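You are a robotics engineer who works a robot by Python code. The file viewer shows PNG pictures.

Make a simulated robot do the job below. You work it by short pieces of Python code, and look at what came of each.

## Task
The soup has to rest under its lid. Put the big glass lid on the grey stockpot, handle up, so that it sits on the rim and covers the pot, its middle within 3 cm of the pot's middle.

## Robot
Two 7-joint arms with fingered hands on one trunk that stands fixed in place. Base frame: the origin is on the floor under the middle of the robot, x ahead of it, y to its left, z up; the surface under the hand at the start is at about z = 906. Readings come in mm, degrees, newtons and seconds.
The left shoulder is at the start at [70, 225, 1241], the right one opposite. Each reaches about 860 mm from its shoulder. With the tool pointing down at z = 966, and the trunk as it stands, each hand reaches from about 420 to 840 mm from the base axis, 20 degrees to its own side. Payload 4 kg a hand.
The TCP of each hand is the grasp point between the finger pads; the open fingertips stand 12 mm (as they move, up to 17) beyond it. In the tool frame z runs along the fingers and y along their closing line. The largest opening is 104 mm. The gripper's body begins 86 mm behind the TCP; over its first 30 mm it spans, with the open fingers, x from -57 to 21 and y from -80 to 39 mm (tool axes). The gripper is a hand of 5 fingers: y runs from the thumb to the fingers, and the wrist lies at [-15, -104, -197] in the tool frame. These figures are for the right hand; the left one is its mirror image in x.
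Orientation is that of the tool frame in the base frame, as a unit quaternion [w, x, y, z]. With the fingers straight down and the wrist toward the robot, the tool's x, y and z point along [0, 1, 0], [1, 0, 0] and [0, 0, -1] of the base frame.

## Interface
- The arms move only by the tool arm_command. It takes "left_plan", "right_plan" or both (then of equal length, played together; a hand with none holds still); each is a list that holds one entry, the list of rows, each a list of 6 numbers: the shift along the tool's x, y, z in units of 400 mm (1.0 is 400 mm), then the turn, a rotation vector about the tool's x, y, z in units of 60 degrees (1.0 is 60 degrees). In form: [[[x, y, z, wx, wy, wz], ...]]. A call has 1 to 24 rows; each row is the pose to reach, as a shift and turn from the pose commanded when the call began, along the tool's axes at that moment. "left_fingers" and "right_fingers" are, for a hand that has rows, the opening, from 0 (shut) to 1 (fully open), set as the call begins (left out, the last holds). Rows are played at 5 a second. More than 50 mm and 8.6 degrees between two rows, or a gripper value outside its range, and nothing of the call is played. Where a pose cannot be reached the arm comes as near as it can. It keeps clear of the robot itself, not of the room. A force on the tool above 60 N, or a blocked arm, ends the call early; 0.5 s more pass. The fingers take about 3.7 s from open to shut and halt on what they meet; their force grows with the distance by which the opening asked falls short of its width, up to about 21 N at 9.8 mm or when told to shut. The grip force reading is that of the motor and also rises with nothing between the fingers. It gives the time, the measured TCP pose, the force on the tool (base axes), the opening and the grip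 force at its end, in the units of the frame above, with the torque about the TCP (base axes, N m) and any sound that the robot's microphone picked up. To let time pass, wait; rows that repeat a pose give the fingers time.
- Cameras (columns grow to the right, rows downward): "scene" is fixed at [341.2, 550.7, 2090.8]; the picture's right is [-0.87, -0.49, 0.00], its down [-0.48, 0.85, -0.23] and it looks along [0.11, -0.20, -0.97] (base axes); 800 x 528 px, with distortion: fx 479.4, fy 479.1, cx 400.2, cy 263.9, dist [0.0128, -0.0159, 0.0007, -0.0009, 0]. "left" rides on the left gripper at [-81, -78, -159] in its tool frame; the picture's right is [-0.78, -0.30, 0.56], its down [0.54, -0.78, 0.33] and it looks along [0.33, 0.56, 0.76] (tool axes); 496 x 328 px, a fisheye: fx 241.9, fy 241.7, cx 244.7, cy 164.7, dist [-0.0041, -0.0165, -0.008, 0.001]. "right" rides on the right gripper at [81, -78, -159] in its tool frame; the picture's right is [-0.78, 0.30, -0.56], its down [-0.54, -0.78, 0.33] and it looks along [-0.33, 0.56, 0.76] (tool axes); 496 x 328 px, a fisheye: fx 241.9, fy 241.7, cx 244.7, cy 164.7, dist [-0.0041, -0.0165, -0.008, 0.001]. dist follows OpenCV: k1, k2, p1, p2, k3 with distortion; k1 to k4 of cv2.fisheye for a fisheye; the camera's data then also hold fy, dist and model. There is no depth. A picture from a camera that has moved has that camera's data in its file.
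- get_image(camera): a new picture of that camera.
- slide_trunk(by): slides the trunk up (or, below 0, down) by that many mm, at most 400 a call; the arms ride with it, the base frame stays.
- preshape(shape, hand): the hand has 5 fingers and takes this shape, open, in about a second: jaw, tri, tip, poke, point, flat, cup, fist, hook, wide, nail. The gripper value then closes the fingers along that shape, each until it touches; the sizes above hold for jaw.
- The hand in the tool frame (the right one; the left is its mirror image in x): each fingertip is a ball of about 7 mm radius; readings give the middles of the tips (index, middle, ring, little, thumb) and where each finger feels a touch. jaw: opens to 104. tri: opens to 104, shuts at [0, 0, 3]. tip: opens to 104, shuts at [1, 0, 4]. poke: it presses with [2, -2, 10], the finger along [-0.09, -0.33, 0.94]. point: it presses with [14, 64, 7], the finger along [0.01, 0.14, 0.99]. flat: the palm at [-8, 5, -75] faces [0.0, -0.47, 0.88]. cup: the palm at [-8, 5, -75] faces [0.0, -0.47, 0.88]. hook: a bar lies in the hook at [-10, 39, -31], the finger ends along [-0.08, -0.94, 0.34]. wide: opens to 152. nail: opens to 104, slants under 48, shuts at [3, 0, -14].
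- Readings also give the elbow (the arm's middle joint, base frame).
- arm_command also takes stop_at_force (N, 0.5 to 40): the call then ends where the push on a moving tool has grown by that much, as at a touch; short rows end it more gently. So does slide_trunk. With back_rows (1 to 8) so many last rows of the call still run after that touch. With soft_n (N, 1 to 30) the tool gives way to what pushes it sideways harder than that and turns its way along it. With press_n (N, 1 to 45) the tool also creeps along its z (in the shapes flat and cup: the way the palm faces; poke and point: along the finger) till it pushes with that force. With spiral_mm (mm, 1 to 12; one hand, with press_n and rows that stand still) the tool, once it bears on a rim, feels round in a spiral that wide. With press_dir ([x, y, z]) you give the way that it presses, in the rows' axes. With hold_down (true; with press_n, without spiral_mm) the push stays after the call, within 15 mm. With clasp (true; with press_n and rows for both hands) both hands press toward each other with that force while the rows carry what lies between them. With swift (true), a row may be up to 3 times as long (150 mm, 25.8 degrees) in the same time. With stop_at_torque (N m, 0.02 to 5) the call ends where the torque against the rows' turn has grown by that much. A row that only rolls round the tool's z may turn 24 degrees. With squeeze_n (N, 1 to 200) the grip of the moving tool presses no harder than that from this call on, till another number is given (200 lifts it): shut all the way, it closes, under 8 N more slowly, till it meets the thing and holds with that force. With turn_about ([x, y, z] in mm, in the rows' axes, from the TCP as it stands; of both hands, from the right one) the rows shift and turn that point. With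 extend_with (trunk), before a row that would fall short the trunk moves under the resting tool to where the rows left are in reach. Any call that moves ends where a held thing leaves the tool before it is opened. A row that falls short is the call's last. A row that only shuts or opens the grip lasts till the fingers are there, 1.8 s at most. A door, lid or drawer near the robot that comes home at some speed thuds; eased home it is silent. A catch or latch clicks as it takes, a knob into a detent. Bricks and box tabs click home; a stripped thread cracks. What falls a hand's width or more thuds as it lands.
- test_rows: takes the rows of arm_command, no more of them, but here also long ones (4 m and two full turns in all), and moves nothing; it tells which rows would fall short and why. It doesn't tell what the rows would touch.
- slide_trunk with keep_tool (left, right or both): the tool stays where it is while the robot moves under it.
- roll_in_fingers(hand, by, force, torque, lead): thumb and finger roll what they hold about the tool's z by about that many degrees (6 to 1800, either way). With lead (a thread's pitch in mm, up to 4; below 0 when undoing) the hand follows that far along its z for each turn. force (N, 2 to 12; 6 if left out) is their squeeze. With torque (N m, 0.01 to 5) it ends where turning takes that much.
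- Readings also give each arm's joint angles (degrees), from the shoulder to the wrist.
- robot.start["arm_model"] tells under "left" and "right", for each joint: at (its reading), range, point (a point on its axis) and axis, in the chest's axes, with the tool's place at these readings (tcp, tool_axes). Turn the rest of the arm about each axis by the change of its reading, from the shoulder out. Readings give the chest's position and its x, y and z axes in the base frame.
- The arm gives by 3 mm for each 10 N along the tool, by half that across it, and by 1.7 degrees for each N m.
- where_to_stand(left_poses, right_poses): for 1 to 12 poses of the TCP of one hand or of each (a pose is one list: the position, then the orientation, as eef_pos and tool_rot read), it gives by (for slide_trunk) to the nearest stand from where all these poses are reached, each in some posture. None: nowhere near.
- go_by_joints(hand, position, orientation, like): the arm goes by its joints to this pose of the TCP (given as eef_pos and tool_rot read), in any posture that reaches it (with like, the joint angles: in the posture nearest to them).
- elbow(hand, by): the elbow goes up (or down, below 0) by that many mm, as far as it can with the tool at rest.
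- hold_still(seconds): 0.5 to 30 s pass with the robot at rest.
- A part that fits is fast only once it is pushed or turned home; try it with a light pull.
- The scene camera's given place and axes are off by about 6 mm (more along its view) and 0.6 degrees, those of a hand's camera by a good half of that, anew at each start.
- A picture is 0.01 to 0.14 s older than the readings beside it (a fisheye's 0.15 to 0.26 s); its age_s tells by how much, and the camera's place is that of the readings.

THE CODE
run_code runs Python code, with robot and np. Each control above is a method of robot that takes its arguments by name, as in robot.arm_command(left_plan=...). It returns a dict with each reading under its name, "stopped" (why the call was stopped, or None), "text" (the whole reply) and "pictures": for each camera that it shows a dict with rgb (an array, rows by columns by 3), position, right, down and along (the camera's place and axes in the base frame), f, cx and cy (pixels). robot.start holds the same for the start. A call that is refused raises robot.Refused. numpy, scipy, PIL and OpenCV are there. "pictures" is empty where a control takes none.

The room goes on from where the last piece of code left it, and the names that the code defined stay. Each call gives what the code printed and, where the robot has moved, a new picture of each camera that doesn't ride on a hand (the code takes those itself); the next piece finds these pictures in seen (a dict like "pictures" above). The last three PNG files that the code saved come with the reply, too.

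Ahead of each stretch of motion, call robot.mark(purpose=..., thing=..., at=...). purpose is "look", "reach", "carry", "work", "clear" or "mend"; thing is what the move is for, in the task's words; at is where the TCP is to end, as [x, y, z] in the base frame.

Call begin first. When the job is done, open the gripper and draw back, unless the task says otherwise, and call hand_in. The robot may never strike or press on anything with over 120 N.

Request:
begin()

```text
The code runs in /workdir/runs/start0.
clock: 0.0
left_eef_pos: [280.9, 382.6, 1343.1]
left_tool_rot: [0.0, 0.707, 0.707, 0.0]
left_force: [0.1, -0.6, -0.1]
left_torque: [-0.01, 0.01, 0.02]
left_finger_gap: 103.5
left_gripper_force: 0.1
left_shape: jaw
left_fingertips: [[-6.0, 58.4, 2.9], [10.4, 59.1, 4.3], [28.5, 60.3, -0.2], [42.8, 57.2, -18.7], [-0.8, -59.4, 1.6]]
left_joint angles: [51.8, 113.3, 5.0, 118.6, 119.8, -96.2, 28.2]
left_elbow: [-19.3, 528.9, 1336.9]
right_eef_pos: [462.4, 76.0, 1293.7]
right_tool_rot: [-0.001, 0.707, 0.707, 0.0]
right_force: [0.1, 0.2, 1.0]
right_torque: [-0.01, 0.03, -0.01]
right_finger_gap: 103.8
right_gripper_force: 0.1
right_shape: jaw
right_fingertips: [[5.8, 58.0, 2.9], [-10.9, 57.7, 3.7], [-27.9, 59.0, 0.2], [-43.3, 56.6, -19.1], [0.0, -59.5, 2.5]]
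right_joint angles: [122.5, 6.3, -80.0, 91.1, -94.4, 99.6, -95.8]
right_elbow: [347.6, -240.3, 1421.2]
trunk travel left (down, up): [-736.0, 204.0]
chest position: [0.4, -0.8, 1240.7]
chest axes: [[1.0, -0.0002, -0.0001], [0.0002, 1.0, -0.0002], [0.0001, 0.0002, 1.0]]
at 0 s; pictures: scene
```

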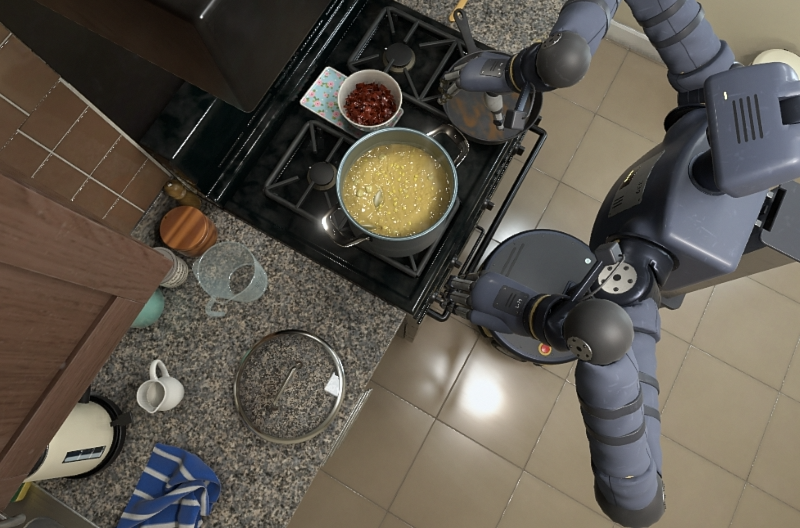

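```python
from PIL import Image
import cv2
print(robot.start.keys())
print(robot.start['arm_model'])
S=robot.start['pictures']['scene']
print({k:v for k,v in S.items() if k!='rgb'})
im=Image.fromarray(S['rgb'])
im.crop((210,305,370,465)).resize((960,960),Image.BICUBIC).save('lid.png')
im.crop((305,100,485,280)).resize((990,990),Image.BICUBIC).save('pot.png')
L=robot.get_image(camera='left')['pictures']['left']
R=robot.get_image(camera='right')['pictures']['right']
print({k:v for k,v in L.items() if k!='rgb'})
print({k:v for k,v in R.items() if k!='rgb'})
Image.fromarray(np.vstack([L['rgb'],R['rgb']])).resize((992,1312),Image.BICUBIC).save('hands.png')
```

```text
dict_keys(['stopped', 'text', 'clock', 'left_eef_pos', 'left_tool_rot', 'left_force', 'left_torque', 'left_finger_gap', 'left_gripper_force', 'left_shape', 'left_fingertips', 'left_joint angles', 'left_elbow', 'right_eef_pos', 'right_tool_rot', 'right_force', 'right_torque', 'right_finger_gap', 'right_gripper_force', 'right_shape', 'right_fingertips', 'right_joint angles', 'right_elbow', 'trunk travel left (down, up)', 'chest position', 'chest axes', 'pictures', 'arm_model'])
{'left': {'at': [51.76, 113.27, 4.99, 118.57, 119.79, -96.21, 28.16], 'range': [[-66.0, 170.0], [-23.0, 147.0], [-147.0, 147.0], [2.0, 144.0], [-164.0, 164.0], [-115.0, 115.0], [-172.0, 172.0]], 'point': [[69.8, 154.7, 0.1], [69.8, 224.7, 0.1], [39.1, 315.7, 24.3], [-21.5, 527.2, 97.5], [41.3, 496.4, 170.6], [175.1, 397.4, 300.0], [208.2, 397.4, 256.1]], 'axis': [[0.0, -1.0, -0.0002], [0.6188, -0.0002, 0.7856], [0.3104, -0.9186, -0.2447], [0.7727, 0.3937, -0.4979], [-0.6347, 0.4696, -0.6137], [-0.3772, -0.8814, -0.2844], [-0.6019, -0.0001, 0.7986]], 'slides': [False, False, False, False, False, False, False], 'tcp': [279.5, 382.4, 102.8],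 'tool_axes': [[0.0003, 1.0, 0.0004], [1.0, -0.0003, 0.0001], [0.0001, 0.0004, -1.0]]}, 'right': {'at': [122.49, 6.27, -79.98, 91.08, -94.37, 99.57, -95.84], 'range': [[-66.0, 170.0], [-23.0, 147.0], [-147.0, 147.0], [2.0, 144.0], [-164.0, 164.0], [-115.0, 115.0], [-172.0, 172.0]], 'point': [[69.8, -155.3, 0.0], [69.8, -225.3, 0.0], [152.8, -236.1, 52.9], [346.4, -241.7, 180.4], [361.4, -146.3, 210.4], [357.4, 60.5, 251.5], [390.6, 60.5, 207.5]], 'axis': [[0.0, -1.0, -0.0002], [0.5373, 0.0002, -0.8434], [0.8383, -0.1093, 0.5341], [-0.5451, -0.1731, 0.8203], [-0.0186, 0.9807, 0.1946], [-0.7942, 0.1038, -0.5988], [0.6021, 0.0003, -0.7984]], 'slides': [False, False, False, False, False, False, False], 'tcp': [462.0, 75.6, 54.3], 'tool_axes': [[0.0014, 1.0, 0.0015], [1.0, -0.0014, 0.0003], [0.0003, 0.0015, -1.0]]}}
{'position': array([ 341.2,  550.7, 2090.8]), 'right': array([-0.8699, -0.4933,  0.    ]), 'down': array([-0.4805,  0.8472, -0.2265]), 'along': array([ 0.1118, -0.1971, -0.974 ]), 'f': 479.4, 'cx': 400.2, 'cy': 263.9, 'fy': 479.1, 'dist': array([ 0.0128, -0.0159,  0.0007, -0.0009,  0.    ]), 'model': 'radial', 'age_s': 0.104}
{'position': array([ 201.2,  302.9, 1502.6]), 'right': array([-0.2967, -0.7763, -0.5562]), 'down': array([-0.7776,  0.5345, -0.3311]), 'along': array([ 0.5543,  0.3343, -0.7621]), 'f': 241.9, 'cx': 244.7, 'cy': 164.7, 'fy': 241.7, 'dist': array([-0.0041, -0.0165, -0.008 ,  0.001 ]), 'model': 'fisheye', 'age_s': 0.207}
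{'position': array([ 385.2,  158.4, 1453.5]), 'right': array([ 0.2946, -0.777 ,  0.5563]), 'down': array([-0.777 , -0.5336, -0.3339]), 'along': array([ 0.5563, -0.3339, -0.761 ]), 'f': 241.9, 'cx': 244.7, 'cy': 164.7, 'fy': 241.7, 'dist': array([-0.0041, -0.0165, -0.008 ,  0.001 ]), 'model': 'fisheye', 'age_s': 0.226}
at 0 s; pictures: lid.png, pot.png, hands.png
```

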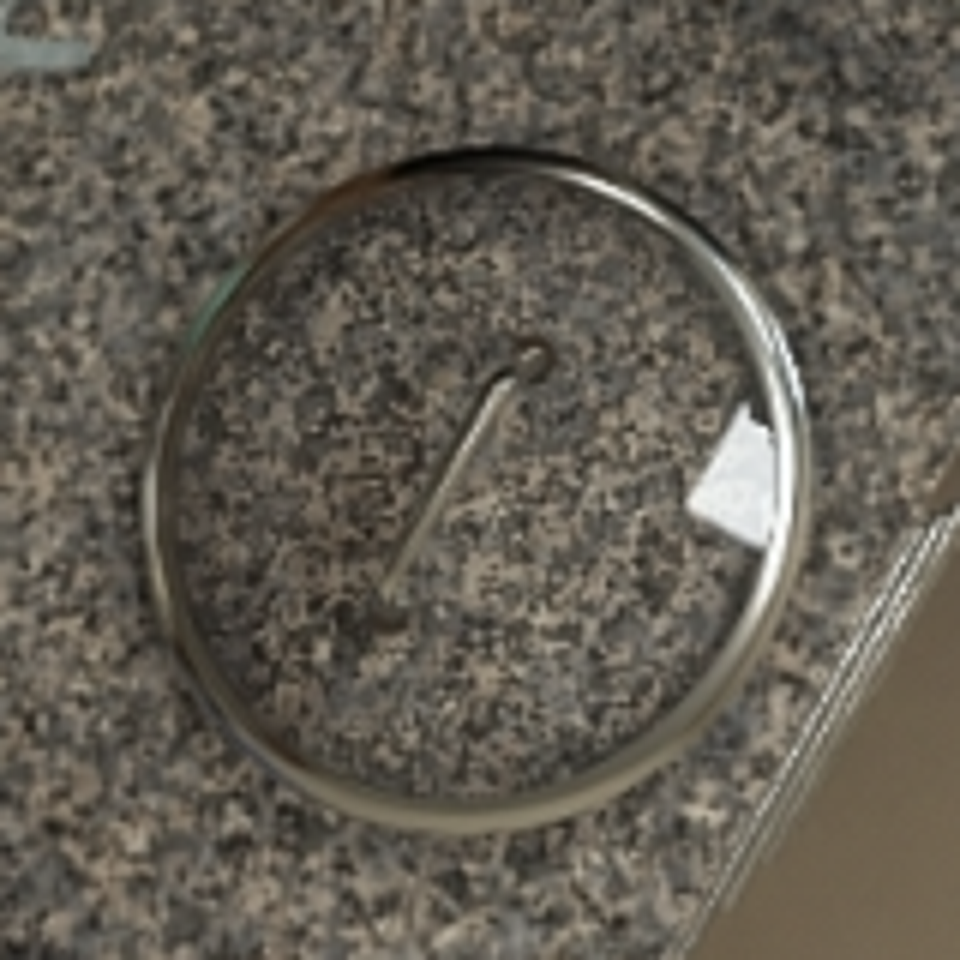

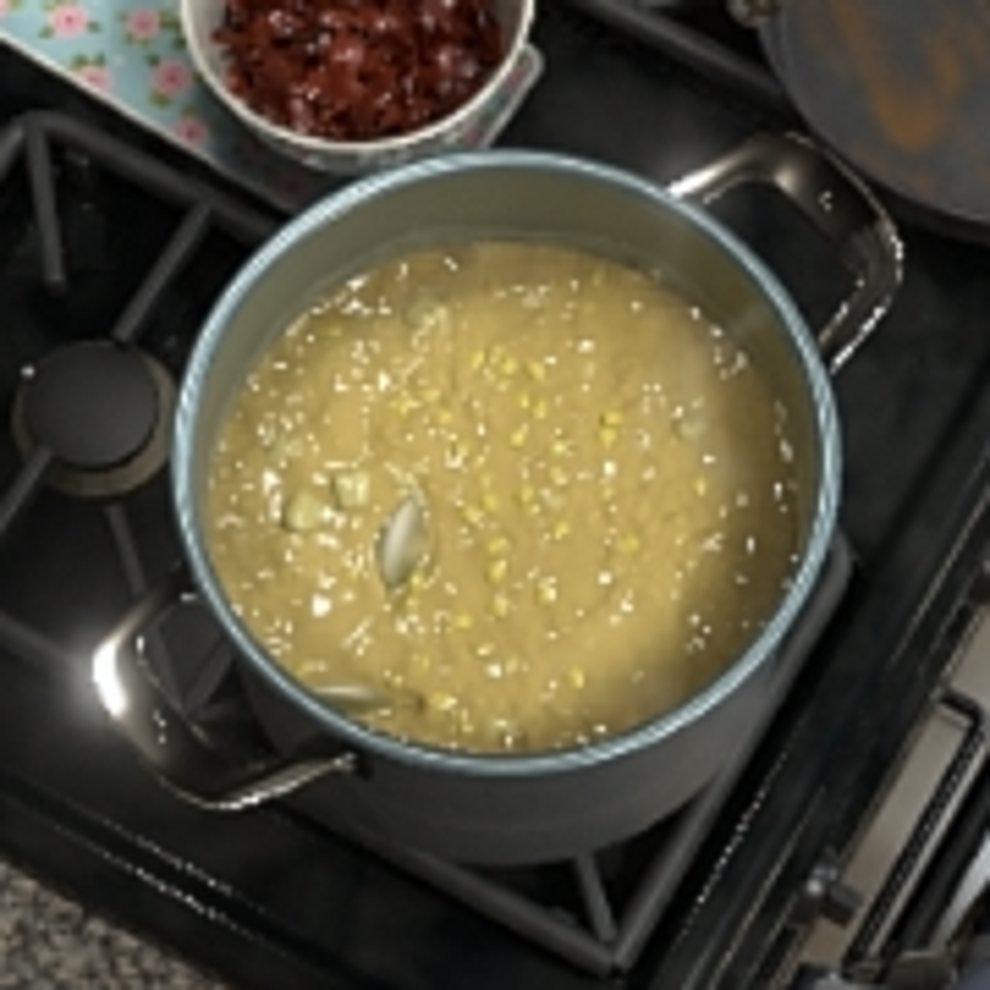

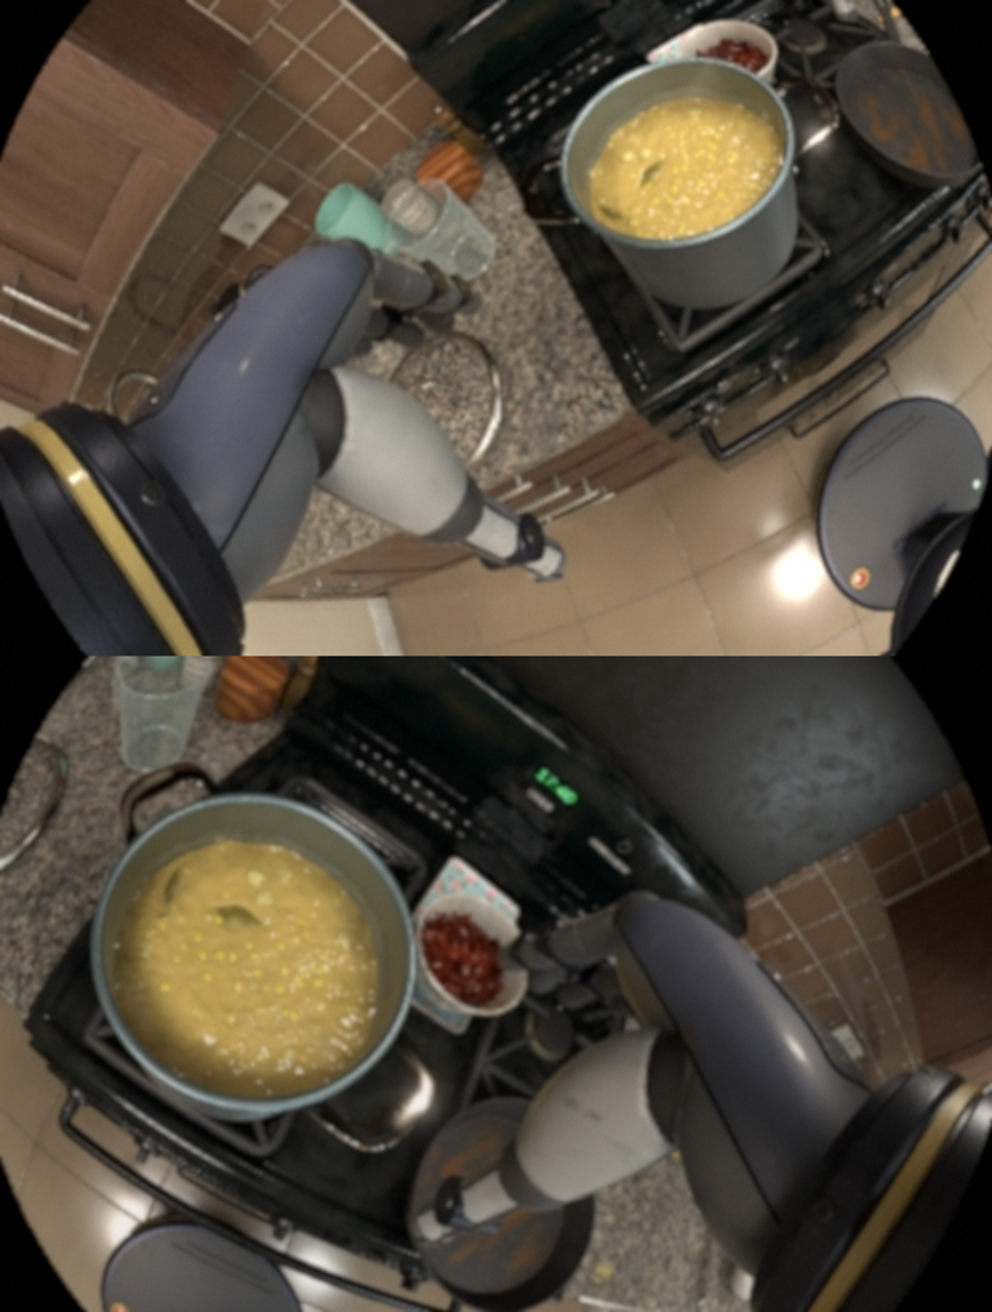

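```python
from scipy.optimize import least_squares
from scipy.spatial.transform import Rotation as Rot
def KK(c): return np.array([[c['f'],0,c['cx']],[0,c['fy'],c['cy']],[0,0,1.]])
def RR(c): return np.array([c['right'],c['down'],c['along']])
def ray(c,uv):
    uv=np.array(uv,float).reshape(-1,1,2)
    if c['model']=='fisheye': n=cv2.fisheye.undistortPoints(uv,KK(c),np.array(c['dist'],float))
    else: n=cv2.undistortPoints(uv,KK(c),np.array(c['dist'],float))
    n=n.reshape(-1,2); d=np.c_[n,np.ones(len(n))]@RR(c)
    return d/np.linalg.norm(d,axis=1)[:,None]
def onz(c,uv,z):
    d=ray(c,uv); p=np.array(c['position'])
    return p+d*((z-p[2])/d[:,2])[:,None]
def proj(c,P):
    P=(np.array(P,float).reshape(-1,3)-c['position'])@RR(c).T
    if c['model']=='fisheye':
        r=np.hypot(P[:,0],P[:,1]);th=np.arctan2(r,P[:,2]);k=c['dist']
        td=th*(1+k[0]*th**2+k[1]*th**4+k[2]*th**6+k[3]*th**8)
        return np.c_[c['f']*td*P[:,0]/r+c['cx'],c['fy']*td*P[:,1]/r+c['cy']]
    return cv2.projectPoints(P,np.zeros(3),np.zeros(3),KK(c),np.array(c['dist'],float))[0].reshape(-1,2)
def z2o(p,x0,y0,s): return (np.array(p,float)+.5)/s-.5+[x0,y0]
potS=z2o([(172,460),(200,355),(270,243),(380,175),(510,150),(640,175),(740,240),(815,345),(842,460),(825,560),(770,660),(680,730),(590,765),(500,775),(400,760),(300,712),(225,630),(185,545)],305,100,5.5)
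potL=z2o([(563,165),(575,120),(620,80),(690,60),(750,72),(785,105),(795,145),(780,190),(735,228),(670,246),(610,235),(575,203)],0,0,2)
potR=z2o([(93,945),(110,875),(165,815),(250,794),(330,815),(390,870),(416,950),(400,1030),(345,1090),(260,1114),(180,1090),(115,1025)],0,-328,2)
def res(x):
    o=[]
    for c,u in((S,potS),(L,potL),(R,potR)):
        P=onz(c,u,x[2]); o+=list(np.hypot(P[:,0]-x[0],P[:,1]-x[1])-x[3])
    return np.array(o)
r=least_squares(res,[500,200,1100,130]);print(r.x,np.std(r.fun))
def circ(P):
    r=least_squares(lambda x:np.hypot(P[:,0]-x[0],P[:,1]-x[1])-x[2],[*P[:,:2].mean(0),100]);return r.x.round(1),np.std(r.fun).round(2)
for z in(1080,1100,1120,1140):
    print(z,[circ(onz(c,u,z)) for c,u in((S,potS),(L,potL),(R,potR))])
lidS=z2o([(142,510),(165,385),(235,265),(340,182),(490,145),(620,175),(735,255),(795,365),(811,470),(795,590),(720,720),(600,805),(470,835),(340,815),(230,745),(165,640)],210,305,6)
for z in(906,915,925): print(z,circ(onz(S,lidS,z)))
h=z2o([(535,360),(378,612),(505,385),(388,585)],210,305,6)
for z in(930,950,970,990): print(z,onz(S,h,z).round(0).tolist())
Image.fromarray(L['rgb']).crop((170,145,280,255)).resize((990,990),Image.BICUBIC).save('a.png')
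Image.fromarray(S['rgb']).resize((1600,1056),Image.BICUBIC).save('b.png')
```

```text
[ 547.92441209  201.12762363 1123.32351355  130.73659338] 2.116046862586498
1080 [(array([556.9, 185.4, 136.8]), np.float64(0.72)), (array([585.3, 188.4, 143.7]), np.float64(2.12)), (array([571.9, 208.1, 149.5]), np.float64(1.15))]
1100 [(array([552.6, 192.6, 134.1]), np.float64(0.7)), (array([567.1, 193.8, 136.9]), np.float64(2.02)), (array([561.9, 205.5, 141.5]), np.float64(1.09))]
1120 [(array([548.3, 199.8, 131.4]), np.float64(0.69)), (array([548.9, 199.3, 130.1]), np.float64(1.92)), (array([551.9, 202.8, 133.5]), np.float64(1.03))]
1140 [(array([544.1, 207.1, 128.7]), np.float64(0.67)), (array([530.7, 204.7, 123.3]), np.float64(1.82)), (array([541.9, 200.1, 125.5]), np.float64(0.97))]
906 (array([561.4, 700.7, 133.5]), np.float64(0.71))
915 (array([559.7, 699.6, 132.4]), np.float64(0.7))
925 (array([557.9, 698.3, 131.3]), np.float64(0.69))
930 [[562.0, 647.0, 930.0], [564.0, 757.0, 930.0], [568.0, 661.0, 930.0], [566.0, 747.0, 930.0]]
950 [[559.0, 645.0, 950.0], [560.0, 754.0, 950.0], [564.0, 659.0, 950.0], [562.0, 744.0, 950.0]]
970 [[555.0, 644.0, 970.0], [556.0, 750.0, 970.0], [560.0, 657.0, 970.0], [559.0, 740.0, 970.0]]
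990 [[551.0, 642.0, 990.0], [553.0, 747.0, 990.0], [556.0, 655.0, 990.0], [555.0, 737.0, 990.0]]
at 0 s; pictures: a.png, b.png
```

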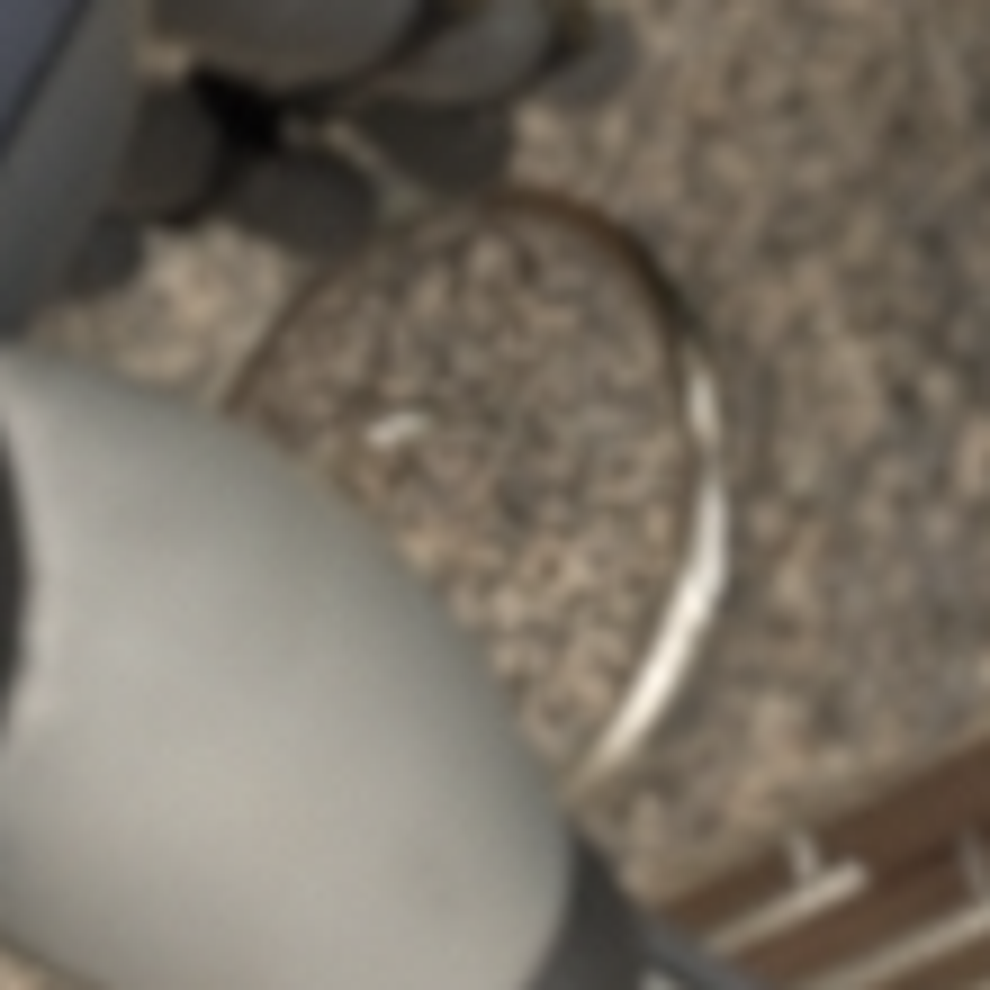

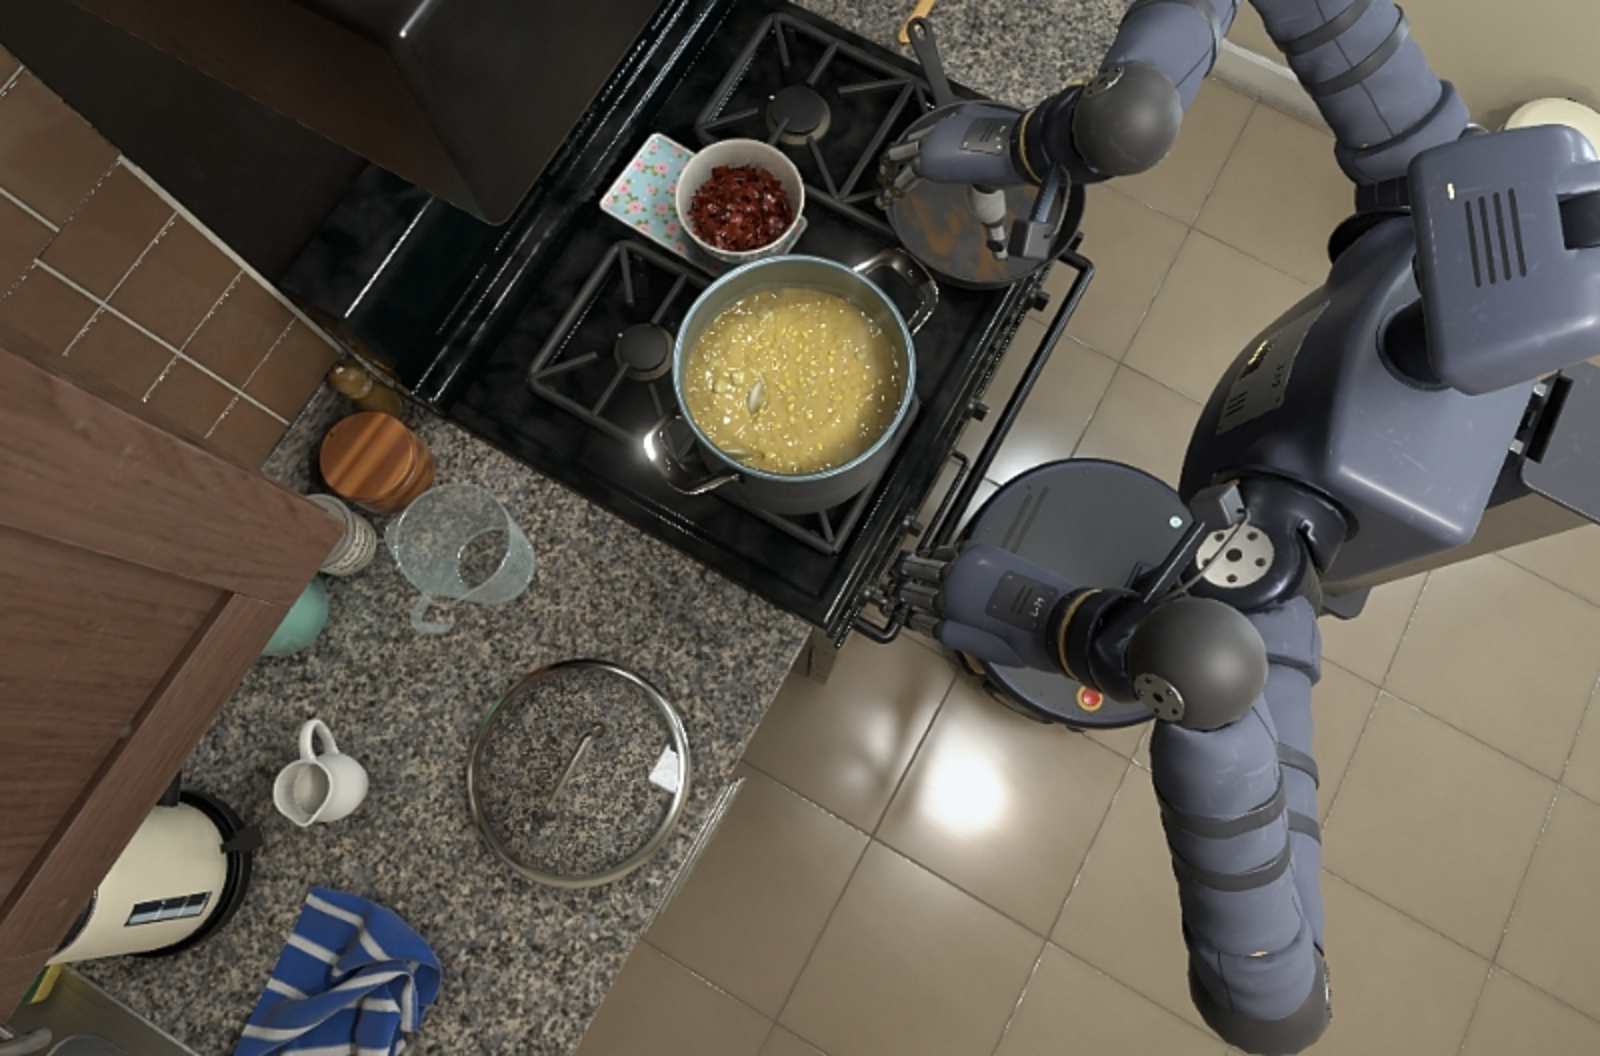

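```python
def q2R(q): return Rot.from_quat([q[1],q[2],q[3],q[0]])
def R2q(r): x=r.as_quat(); return [x[3],x[0],x[1],x[2]]
R0=q2R([0,.70711,.70711,0])
cmd={'left':(np.array(robot.start['left_eef_pos']),q2R(robot.start['left_tool_rot'])),
     'right':(np.array(robot.start['right_eef_pos']),q2R(robot.start['right_tool_rot']))}
def rows(hand,poses):
    p0,r0=cmd[hand]
    return [[ [*map(float,r0.inv().apply(np.array(p)-p0)/400),*map(float,np.degrees((r0.inv()*r).as_rotvec())/60)] for p,r in poses]]
for poses in ([((560,700,1070),R0)],[((560,700,1070),R0),((560,700,955),R0)],[((560,700,1070),R0),((560,700,955),R0),((555,650,1150),R0),((550,500,1240),R0),((548,201,1240),R0),((548,201,1170),R0)]):
    print(robot.test_rows(left_plan=rows('left',poses))['text'])
print(robot.test_rows(right_plan=rows('right',[((430,-140,1294),R0)]))['text'])
print(robot.where_to_stand(left_poses=[[560,700,955,*R2q(R0)],[548,201,1240,*R2q(R0)],[548,201,1170,*R2q(R0)]])['text'])
for z in(1400,1500,1600,1700): print(z,onz(S,[(250,112),(171,262),(330,0),(0,470)],z).round(0).tolist())
print(onz(S,[(245,280),(228,268),(160,393)],906).round(0),onz(S,[(228,268)],1050).round(0))
for dz in(60,100,140): print(dz,proj(L,np.array(robot.start['left_eef_pos'])+np.array([[0,-53,-dz],[0,0,-dz],[0,53,-dz]])).round(0)*2)
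```

```text
every row is in reach
left fingertips at the last pose, as now bent (base frame): [[617.0, 694.0, 1067.0], [618.0, 711.0, 1066.0], [619.0, 728.0, 1070.0], [616.0, 743.0, 1089.0], [500.0, 700.0, 1068.0]]
every row is in reach
left fingertips at the last pose, as now bent (base frame): [[617.0, 694.0, 952.0], [618.0, 711.0, 951.0], [619.0, 728.0, 955.0], [616.0, 743.0, 974.0], [500.0, 700.0, 953.0]]
every row is in reach
left fingertips at the last pose, as now bent (base frame): [[605.0, 195.0, 1167.0], [606.0, 212.0, 1166.0], [607.0, 229.0, 1170.0], [604.0, 244.0, 1189.0], [488.0, 201.0, 1168.0]]
every row is in reach
right fingertips at the last pose, as now bent (base frame): [[487.0, -134.0, 1292.0], [488.0, -151.0, 1291.0], [488.0, -168.0, 1295.0], [486.0, -183.0, 1314.0], [370.0, -140.0, 1293.0]]
by: None
1400 [[751.0, 313.0, 1400.0], [716.0, 575.0, 1400.0], [750.0, 70.0, 1400.0], [748.0, 923.0, 1400.0]]
1500 [[692.0, 347.0, 1500.0], [662.0, 572.0, 1500.0], [691.0, 140.0, 1500.0], [689.0, 869.0, 1500.0]]
1600 [[633.0, 381.0, 1600.0], [608.0, 568.0, 1600.0], [632.0, 209.0, 1600.0], [630.0, 815.0, 1600.0]]
1700 [[573.0, 416.0, 1700.0], [553.0, 565.0, 1700.0], [573.0, 279.0, 1700.0], [571.0, 761.0, 1700.0]]
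[[796. 539. 906.]
 [850. 535. 906.]
 [819. 867. 906.]] [[ 789.  537. 1050.]]
60 [[652. 382.]
 [562. 436.]
 [482. 478.]]
100 [[672. 398.]
 [592. 444.]
 [518. 484.]]
140 [[686. 412.]
 [614. 452.]
 [548. 488.]]
at 0 s; pictures: scene
```

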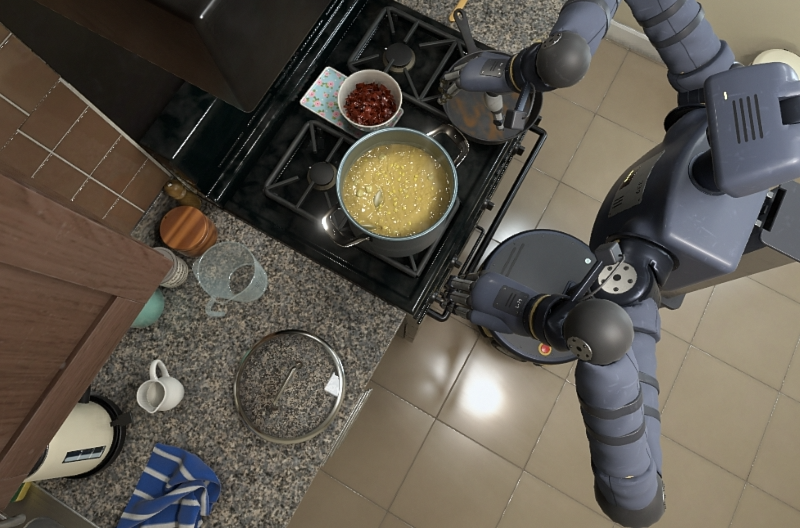

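```python
def ease(n): t=np.arange(1,n+1)/n; return t*t*(3-2*t)
def line(hand,p,r,n):
    p0,r0=cmd[hand]; rv=(r0.inv()*r).as_rotvec()
    return [(p0+(np.array(p,float)-p0)*s,r0*Rot.from_rotvec(rv*s)) for s in ease(n)]
def go(left=None,right=None,**kw):
    a={}
    if left: a['left_plan']=rows('left',left)
    if right: a['right_plan']=rows('right',right)
    o=robot.arm_command(**a,**kw)
    for h,ps in(('left',left),('right',right)):
        if ps:
            cmd[h]=(np.array(ps[-1][0],float),ps[-1][1]) if not o['stopped'] else (np.array(o[h+'_eef_pos']),q2R(o[h+'_tool_rot']))
    print(o['text']); return o
robot.mark(purpose='reach',thing='big glass lid',at=[558,698,1060])
o=go(left=line('left',(558,698,1060),R0,17),right=line('right',(440,-90,1294),R0,17),left_fingers=0.8)
L1=robot.get_image(camera='left')['pictures']['left']
Image.fromarray(L1['rgb']).resize((1488,984),Image.BICUBIC).save('a.png')
```

```text
clock: 3.8
left_eef_pos: [555.8, 697.0, 1062.2]
left_tool_rot: [0.0, 0.707, 0.707, -0.001]
left_force: [0.2, -0.4, 0.5]
left_torque: [-0.01, 0.03, 0.03]
left_finger_gap: 84.7
left_gripper_force: 0.0
left_shape: jaw
left_fingertips: [[-5.5, 48.1, 3.6], [11.0, 49.2, 3.8], [27.1, 50.1, 0.3], [43.0, 50.1, -15.6], [0.0, -49.9, 3.1]]
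left_joint angles: [70.5, 65.9, -40.8, 37.0, 81.5, -71.4, -36.9]
left_elbow: [211.6, 519.9, 1205.5]
right_eef_pos: [439.3, -89.6, 1294.9]
right_tool_rot: [-0.001, 0.707, 0.707, 0.0]
right_force: [-0.4, -0.1, 0.1]
right_torque: [-0.01, 0.01, -0.04]
right_finger_gap: 103.8
right_gripper_force: 0.0
right_shape: jaw
right_fingertips: [[5.8, 58.0, 2.9], [-10.9, 57.7, 3.7], [-27.9, 59.0, 0.2], [-43.3, 56.6, -19.1], [0.0, -59.5, 2.5]]
right_joint angles: [124.1, 35.4, -79.0, 113.6, -88.4, 99.5, -101.8]
right_elbow: [299.3, -400.0, 1401.7]
left joints allow a turn about the tool's z of: [10.0, -110.0]
right joints allow a turn about the tool's z of: [120.0, -60.0]
trunk travel left (down, up): [-736.0, 204.0]
chest position: [0.4, -1.1, 1240.7]
chest axes: [[1.0, 0.0, -0.0001], [0.0, 1.0, 0.0], [0.0001, 0.0, 1.0]]
at 4 s; pictures: scene, a.png
```

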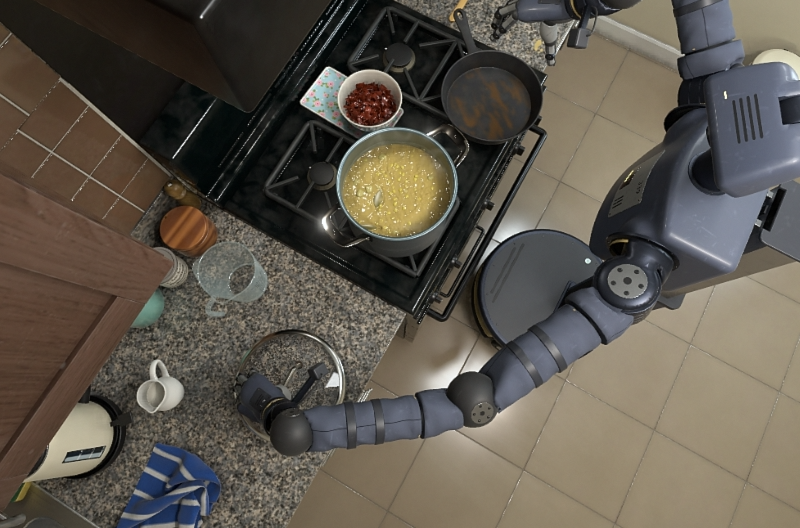

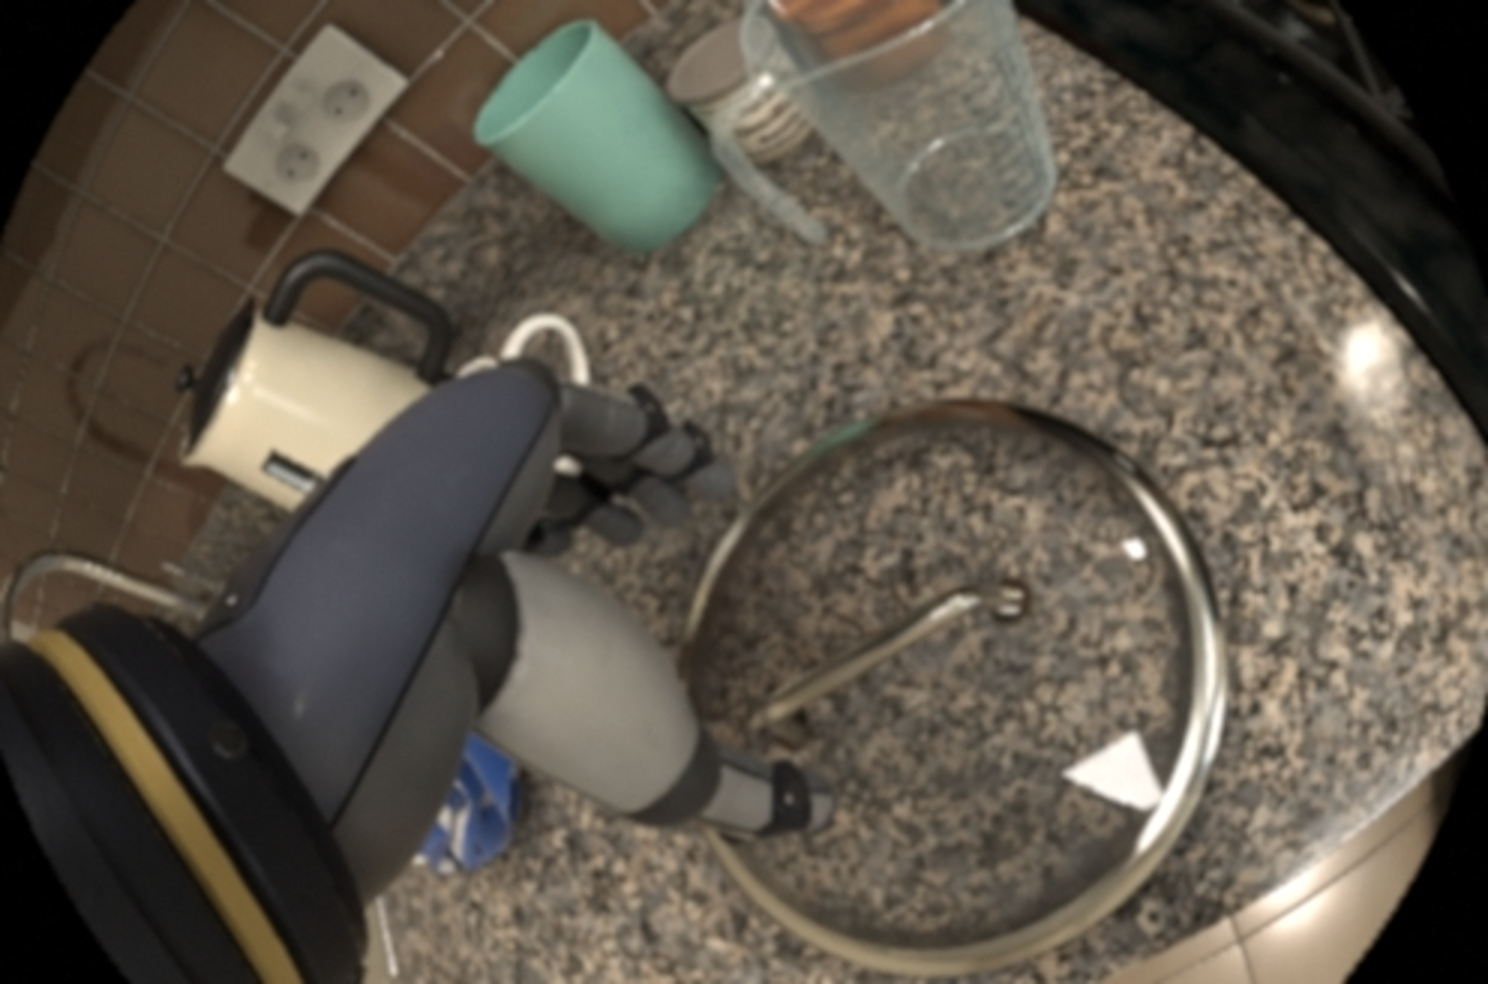

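```python
def avg(cam,n=6):
    ps=[robot.get_image(camera=cam)['pictures'][cam] for _ in range(n)]
    c=dict(ps[-1]); c['rgb']=np.mean([p['rgb'] for p in ps],0).astype(np.uint8); return c
L1=avg('left',4); print(L1['position'])
lidL=z2o([(680,660),(705,570),(770,482),(860,420),(965,398),(1070,420),(1160,485),(1212,580),(1229,690),(1205,800),(1140,885),(1050,950),(940,975),(830,955),(750,898)],0,0,3)
for z in(900,906,912,918,925): print(z,circ(onz(L1,lidL,z)),circ(onz(S,lidS,z)))
Image.fromarray(L1['rgb']).crop((235,170,365,270)).resize((1300,1000),Image.BICUBIC).save('a.png')
```

```text
[ 478.6  616.1 1221.3]
900 (array([566.8, 702.3, 143.1]), np.float64(0.96)) (array([562.5, 701.5, 134.1]), np.float64(0.71))
906 (array([565.2, 700.7, 140.4]), np.float64(0.94)) (array([561.4, 700.7, 133.5]), np.float64(0.71))
912 (array([563.5, 699.1, 137.8]), np.float64(0.93)) (array([560.3, 700. , 132.8]), np.float64(0.7))
918 (array([561.9, 697.5, 135.1]), np.float64(0.91)) (array([559.2, 699.2, 132.1]), np.float64(0.7))
925 (array([560. , 695.6, 132. ]), np.float64(0.89)) (array([557.9, 698.3, 131.3]), np.float64(0.69))
at 4 s; pictures: a.png
```

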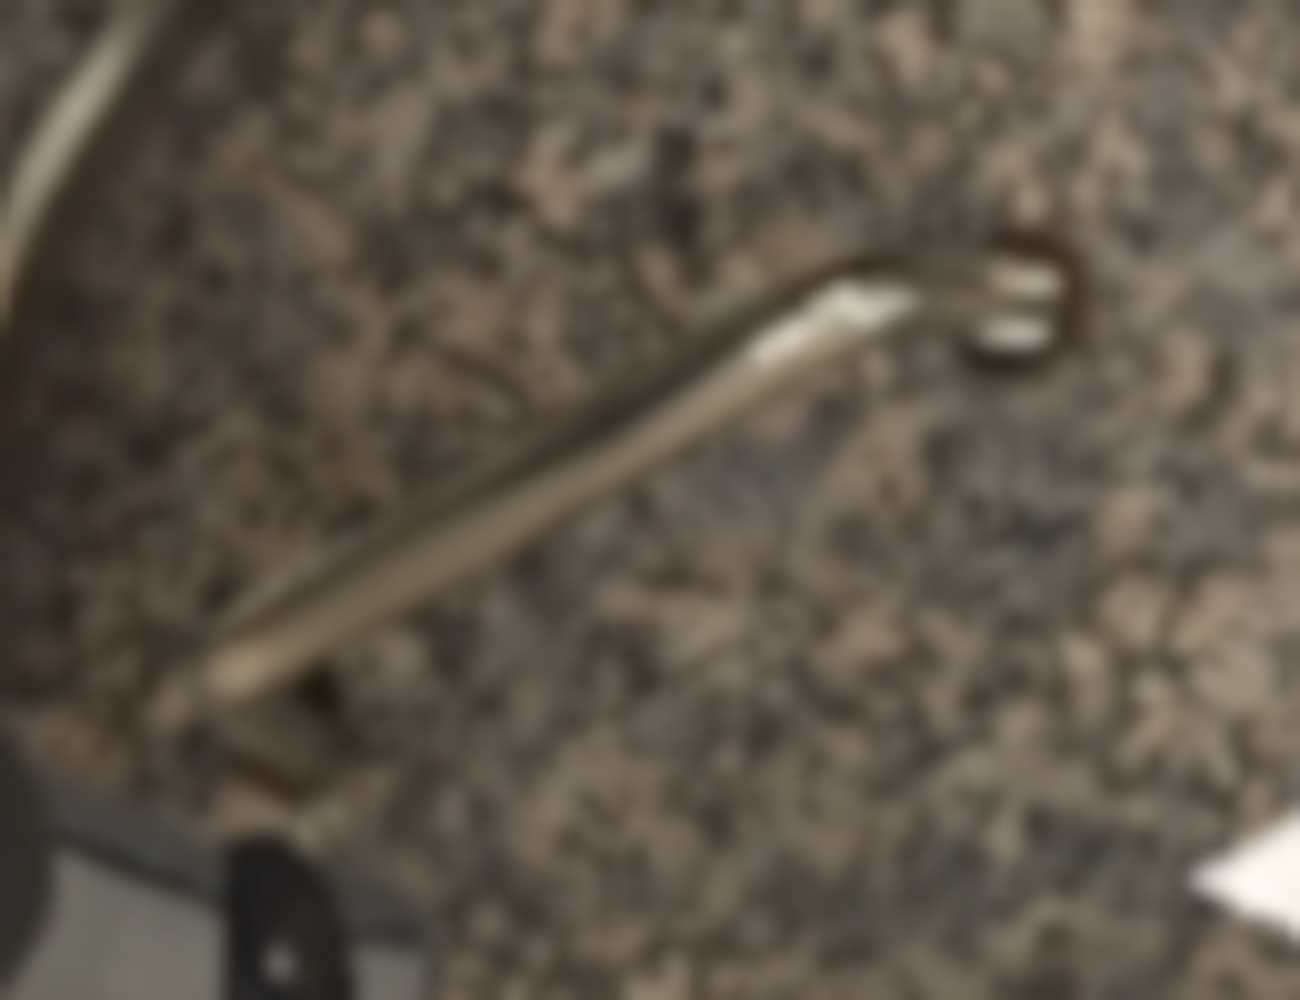

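```python
def onx(c,uv,x):
    d=ray(c,uv); p=np.array(c['position']); return p+d*((x-p[0])/d[:,0])[:,None]
names=['nearfoot','farfoot','bend','bar1','bar2','bar3','bar4','farend','topedge','botedge']
hp=z2o([(1020,305),(285,735),(850,300),(700,392),(550,480),(400,570),(230,665),(165,715),(528,440),(572,515)],235,170,10)
for x in(559,561,563):
    print(x)
    for n,p in zip(names,onx(L1,hp,x)): print('  ',n,p.round(1))
for z in(930,935,940,945,950): 
    P=onz(L1,hp[:2],z); print(z,P.round(1).tolist(),P.mean(0).round(1),np.linalg.norm(P[0]-P[1]).round(1))
for z in(960,970,980): print(z,onz(L1,hp[2:8],z).round(1).tolist())
d=ray(L1,hp[8:]);print('thick',np.arccos(d[0]@d[1])*275)
# check hand camera against fingertips
tp=np.array(o['left_eef_pos'])+q2R(o['left_tool_rot']).apply(o['left_fingertips'])
print(((proj(L1,tp)+.5)*3).round(0))
```

```text
559
   nearfoot [559.  642.2 957.6]
   farfoot [559.  750.1 948.8]
   bend [559.  654.1 989.6]
   bar1 [559.  672.6 988.6]
   bar2 [559.  691.5 987.9]
   bar3 [559.  712.  985.7]
   bar4 [559.  736.2 984.2]
   farend [559.  749.2 978.8]
   topedge [ 559.   687.4 1002. ]
   botedge [559.  695.4 973.6]
561
   nearfoot [561.  642.8 951. ]
   farfoot [561.  753.4 942. ]
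   bend [561.  655.  983.8]
   bar1 [561.  674.  982.8]
   bar2 [561.  693.4 982. ]
   bar3 [561.  714.4 979.8]
   bar4 [561.  739.2 978.3]
   farend [561.  752.5 972.8]
   topedge [561.  689.2 996.6]
   botedge [561.  697.3 967.4]
563
   nearfoot [563.  643.5 944.5]
   farfoot [563.  756.7 935.2]
   bend [563.  656.  978.1]
   bar1 [563.  675.4 977. ]
   bar2 [563.  695.3 976.2]
   bar3 [563.  716.8 974. ]
   bar4 [563.  742.1 972.4]
   farend [563.  755.8 966.8]
   topedge [563.  690.9 991.1]
   botedge [563.  699.3 961.2]
930 [[567.4, 644.9, 930.0], [564.5, 759.3, 930.0]] [566.  702.1 930. ] 114.5
935 [[565.9, 644.4, 935.0], [563.1, 756.9, 935.0]] [564.5 700.6 935. ] 112.5
940 [[564.4, 643.9, 940.0], [561.6, 754.4, 940.0]] [563.  699.1 940. ] 110.5
945 [[562.8, 643.4, 945.0], [560.1, 751.9, 945.0]] [561.5 697.7 945. ] 108.6
950 [[561.3, 642.9, 950.0], [558.6, 749.5, 950.0]] [560.  696.2 950. ] 106.6
960 [[569.3, 658.9, 960.0], [568.9, 679.5, 960.0], [568.6, 700.5, 960.0], [567.8, 722.5, 960.0], [567.2, 748.4, 960.0], [565.2, 759.5, 960.0]]
970 [[565.8, 657.3, 970.0], [565.4, 677.1, 970.0], [565.1, 697.3, 970.0], [564.4, 718.4, 970.0], [563.8, 743.4, 970.0], [561.9, 754.0, 970.0]]
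980 [[562.3, 655.6, 980.0], [562.0, 674.6, 980.0], [561.7, 694.0, 980.0], [560.9, 714.3, 980.0], [560.4, 738.3, 980.0], [558.6, 748.5, 980.0]]
thick 9.90278220610994
[[718. 487.]
 [677. 513.]
 [631. 534.]
 [562. 544.]
 [814. 806.]]
at 4 s; pictures: none, as the robot has not moved
```

```python
robot.mark(purpose='reach',thing='big glass lid',at=[562,697,972])
o=go(left=line('left',(562.5,697,971.5),R0,7),left_fingers=0.4)
L2=avg('left',3)
Image.fromarray(L2['rgb']).resize((1488,984),Image.BICUBIC).save('a.png')
print(L2['position'])
print(((proj(L2,[(562.8,643.4,945),(562.3,655.6,980),(561.7,697,980),(560.4,738,980)])+.5)*3).round(0))
```

```text
clock: 5.7
left_eef_pos: [560.9, 695.1, 970.8]
left_tool_rot: [0.0, 0.707, 0.707, 0.0]
left_force: [0.5, -0.2, 1.8]
left_torque: [-0.01, 0.04, 0.02]
left_finger_gap: 41.8
left_gripper_force: 0.1
left_shape: jaw
left_fingertips: [[-6.3, 27.8, 4.0], [11.2, 27.1, 4.4], [26.7, 28.2, 0.2], [41.7, 30.2, -12.4], [-0.8, -29.1, 3.4]]
left_touch: [-, -, -, -, [6.0, -26.7, 5.0]]
left_joint angles: [58.7, 62.9, -37.5, 33.5, 86.2, -62.0, -41.8]
left_elbow: [214.2, 511.0, 1172.1]
right_eef_pos: [438.9, -89.3, 1295.1]
right_tool_rot: [-0.001, 0.707, 0.707, 0.0]
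right_force: [0.5, -0.2, -0.2]
right_torque: [-0.02, 0.0, 0.01]
right_finger_gap: 103.8
right_gripper_force: 0.0
right_shape: jaw
right_fingertips: [[5.8, 58.0, 2.9], [-10.9, 57.7, 3.7], [-27.9, 59.0, 0.2], [-43.3, 56.6, -19.1], [0.0, -59.5, 2.5]]
right_joint angles: [124.1, 35.4, -79.0, 113.6, -88.4, 99.5, -101.8]
right_elbow: [299.3, -400.0, 1401.7]
left joints allow a turn about the tool's z of: [10.0, -110.0]
trunk travel left (down, up): [-736.0, 204.0]
chest position: [0.1, -1.0, 1240.8]
chest axes: [[1.0, 0.0, 0.0001], [0.0, 1.0, 0.0], [-0.0001, 0.0, 1.0]]
[ 482.4  614.7 1128.7]
[[940. 546.]
 [851. 534.]
 [718. 619.]
 [609. 689.]]
at 6 s; pictures: scene, a.png
```

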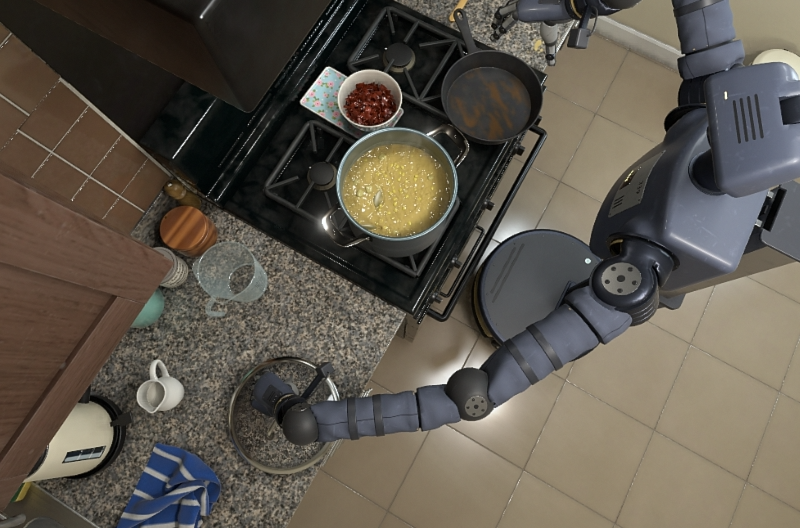

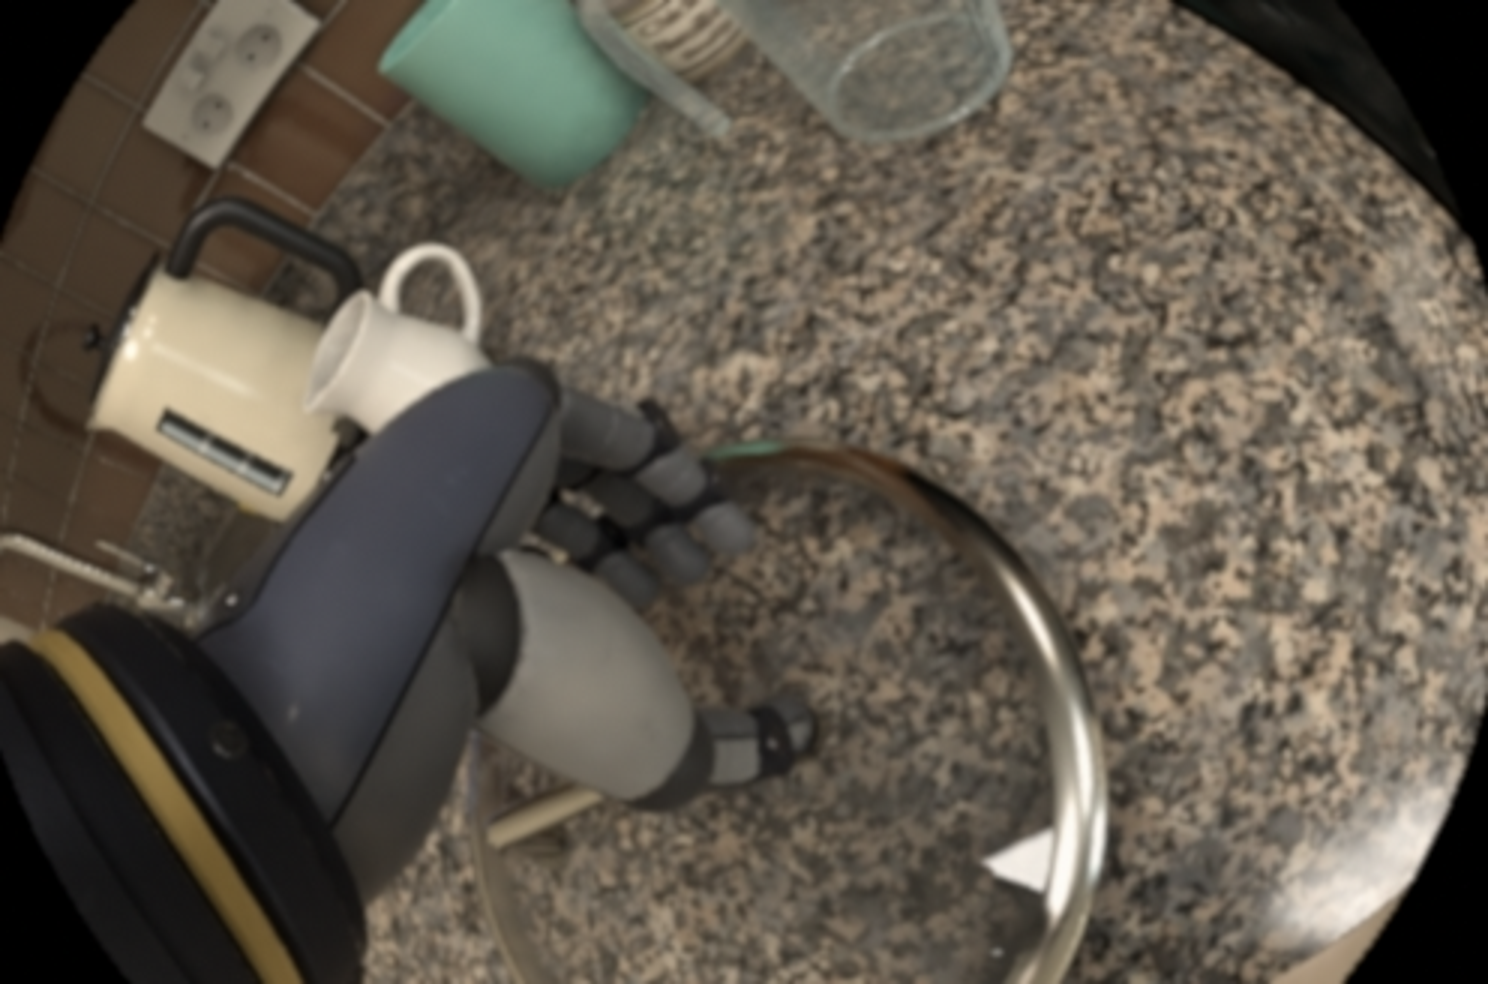

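```python
S2=avg('scene',4); L2=avg('left',4)
Image.fromarray(S2['rgb']).crop((205,335,365,495)).resize((960,960),Image.BICUBIC).save('lid.png')
Image.fromarray(L2['rgb']).crop((150,200,290,310)).resize((1260,990),Image.BICUBIC).save('a.png')
lidL2=z2o([(720,447),(800,438),(900,460),(990,530),(1060,625),(1100,730),(1110,820),(1095,910),(1065,975),(470,780),(474,870),(510,975)],0,0,3)
for z in(912,918,925): print(z,circ(onz(L2,lidL2,z)))
g=robot.get_image(camera='left');print(g['text'])
```

```text
912 (array([536.2, 766. , 140.8]), np.float64(0.88))
918 (array([534.7, 761.9, 136.9]), np.float64(0.86))
925 (array([533. , 757. , 132.4]), np.float64(0.83))
taken
at 6 s; pictures: lid.png, a.png
```

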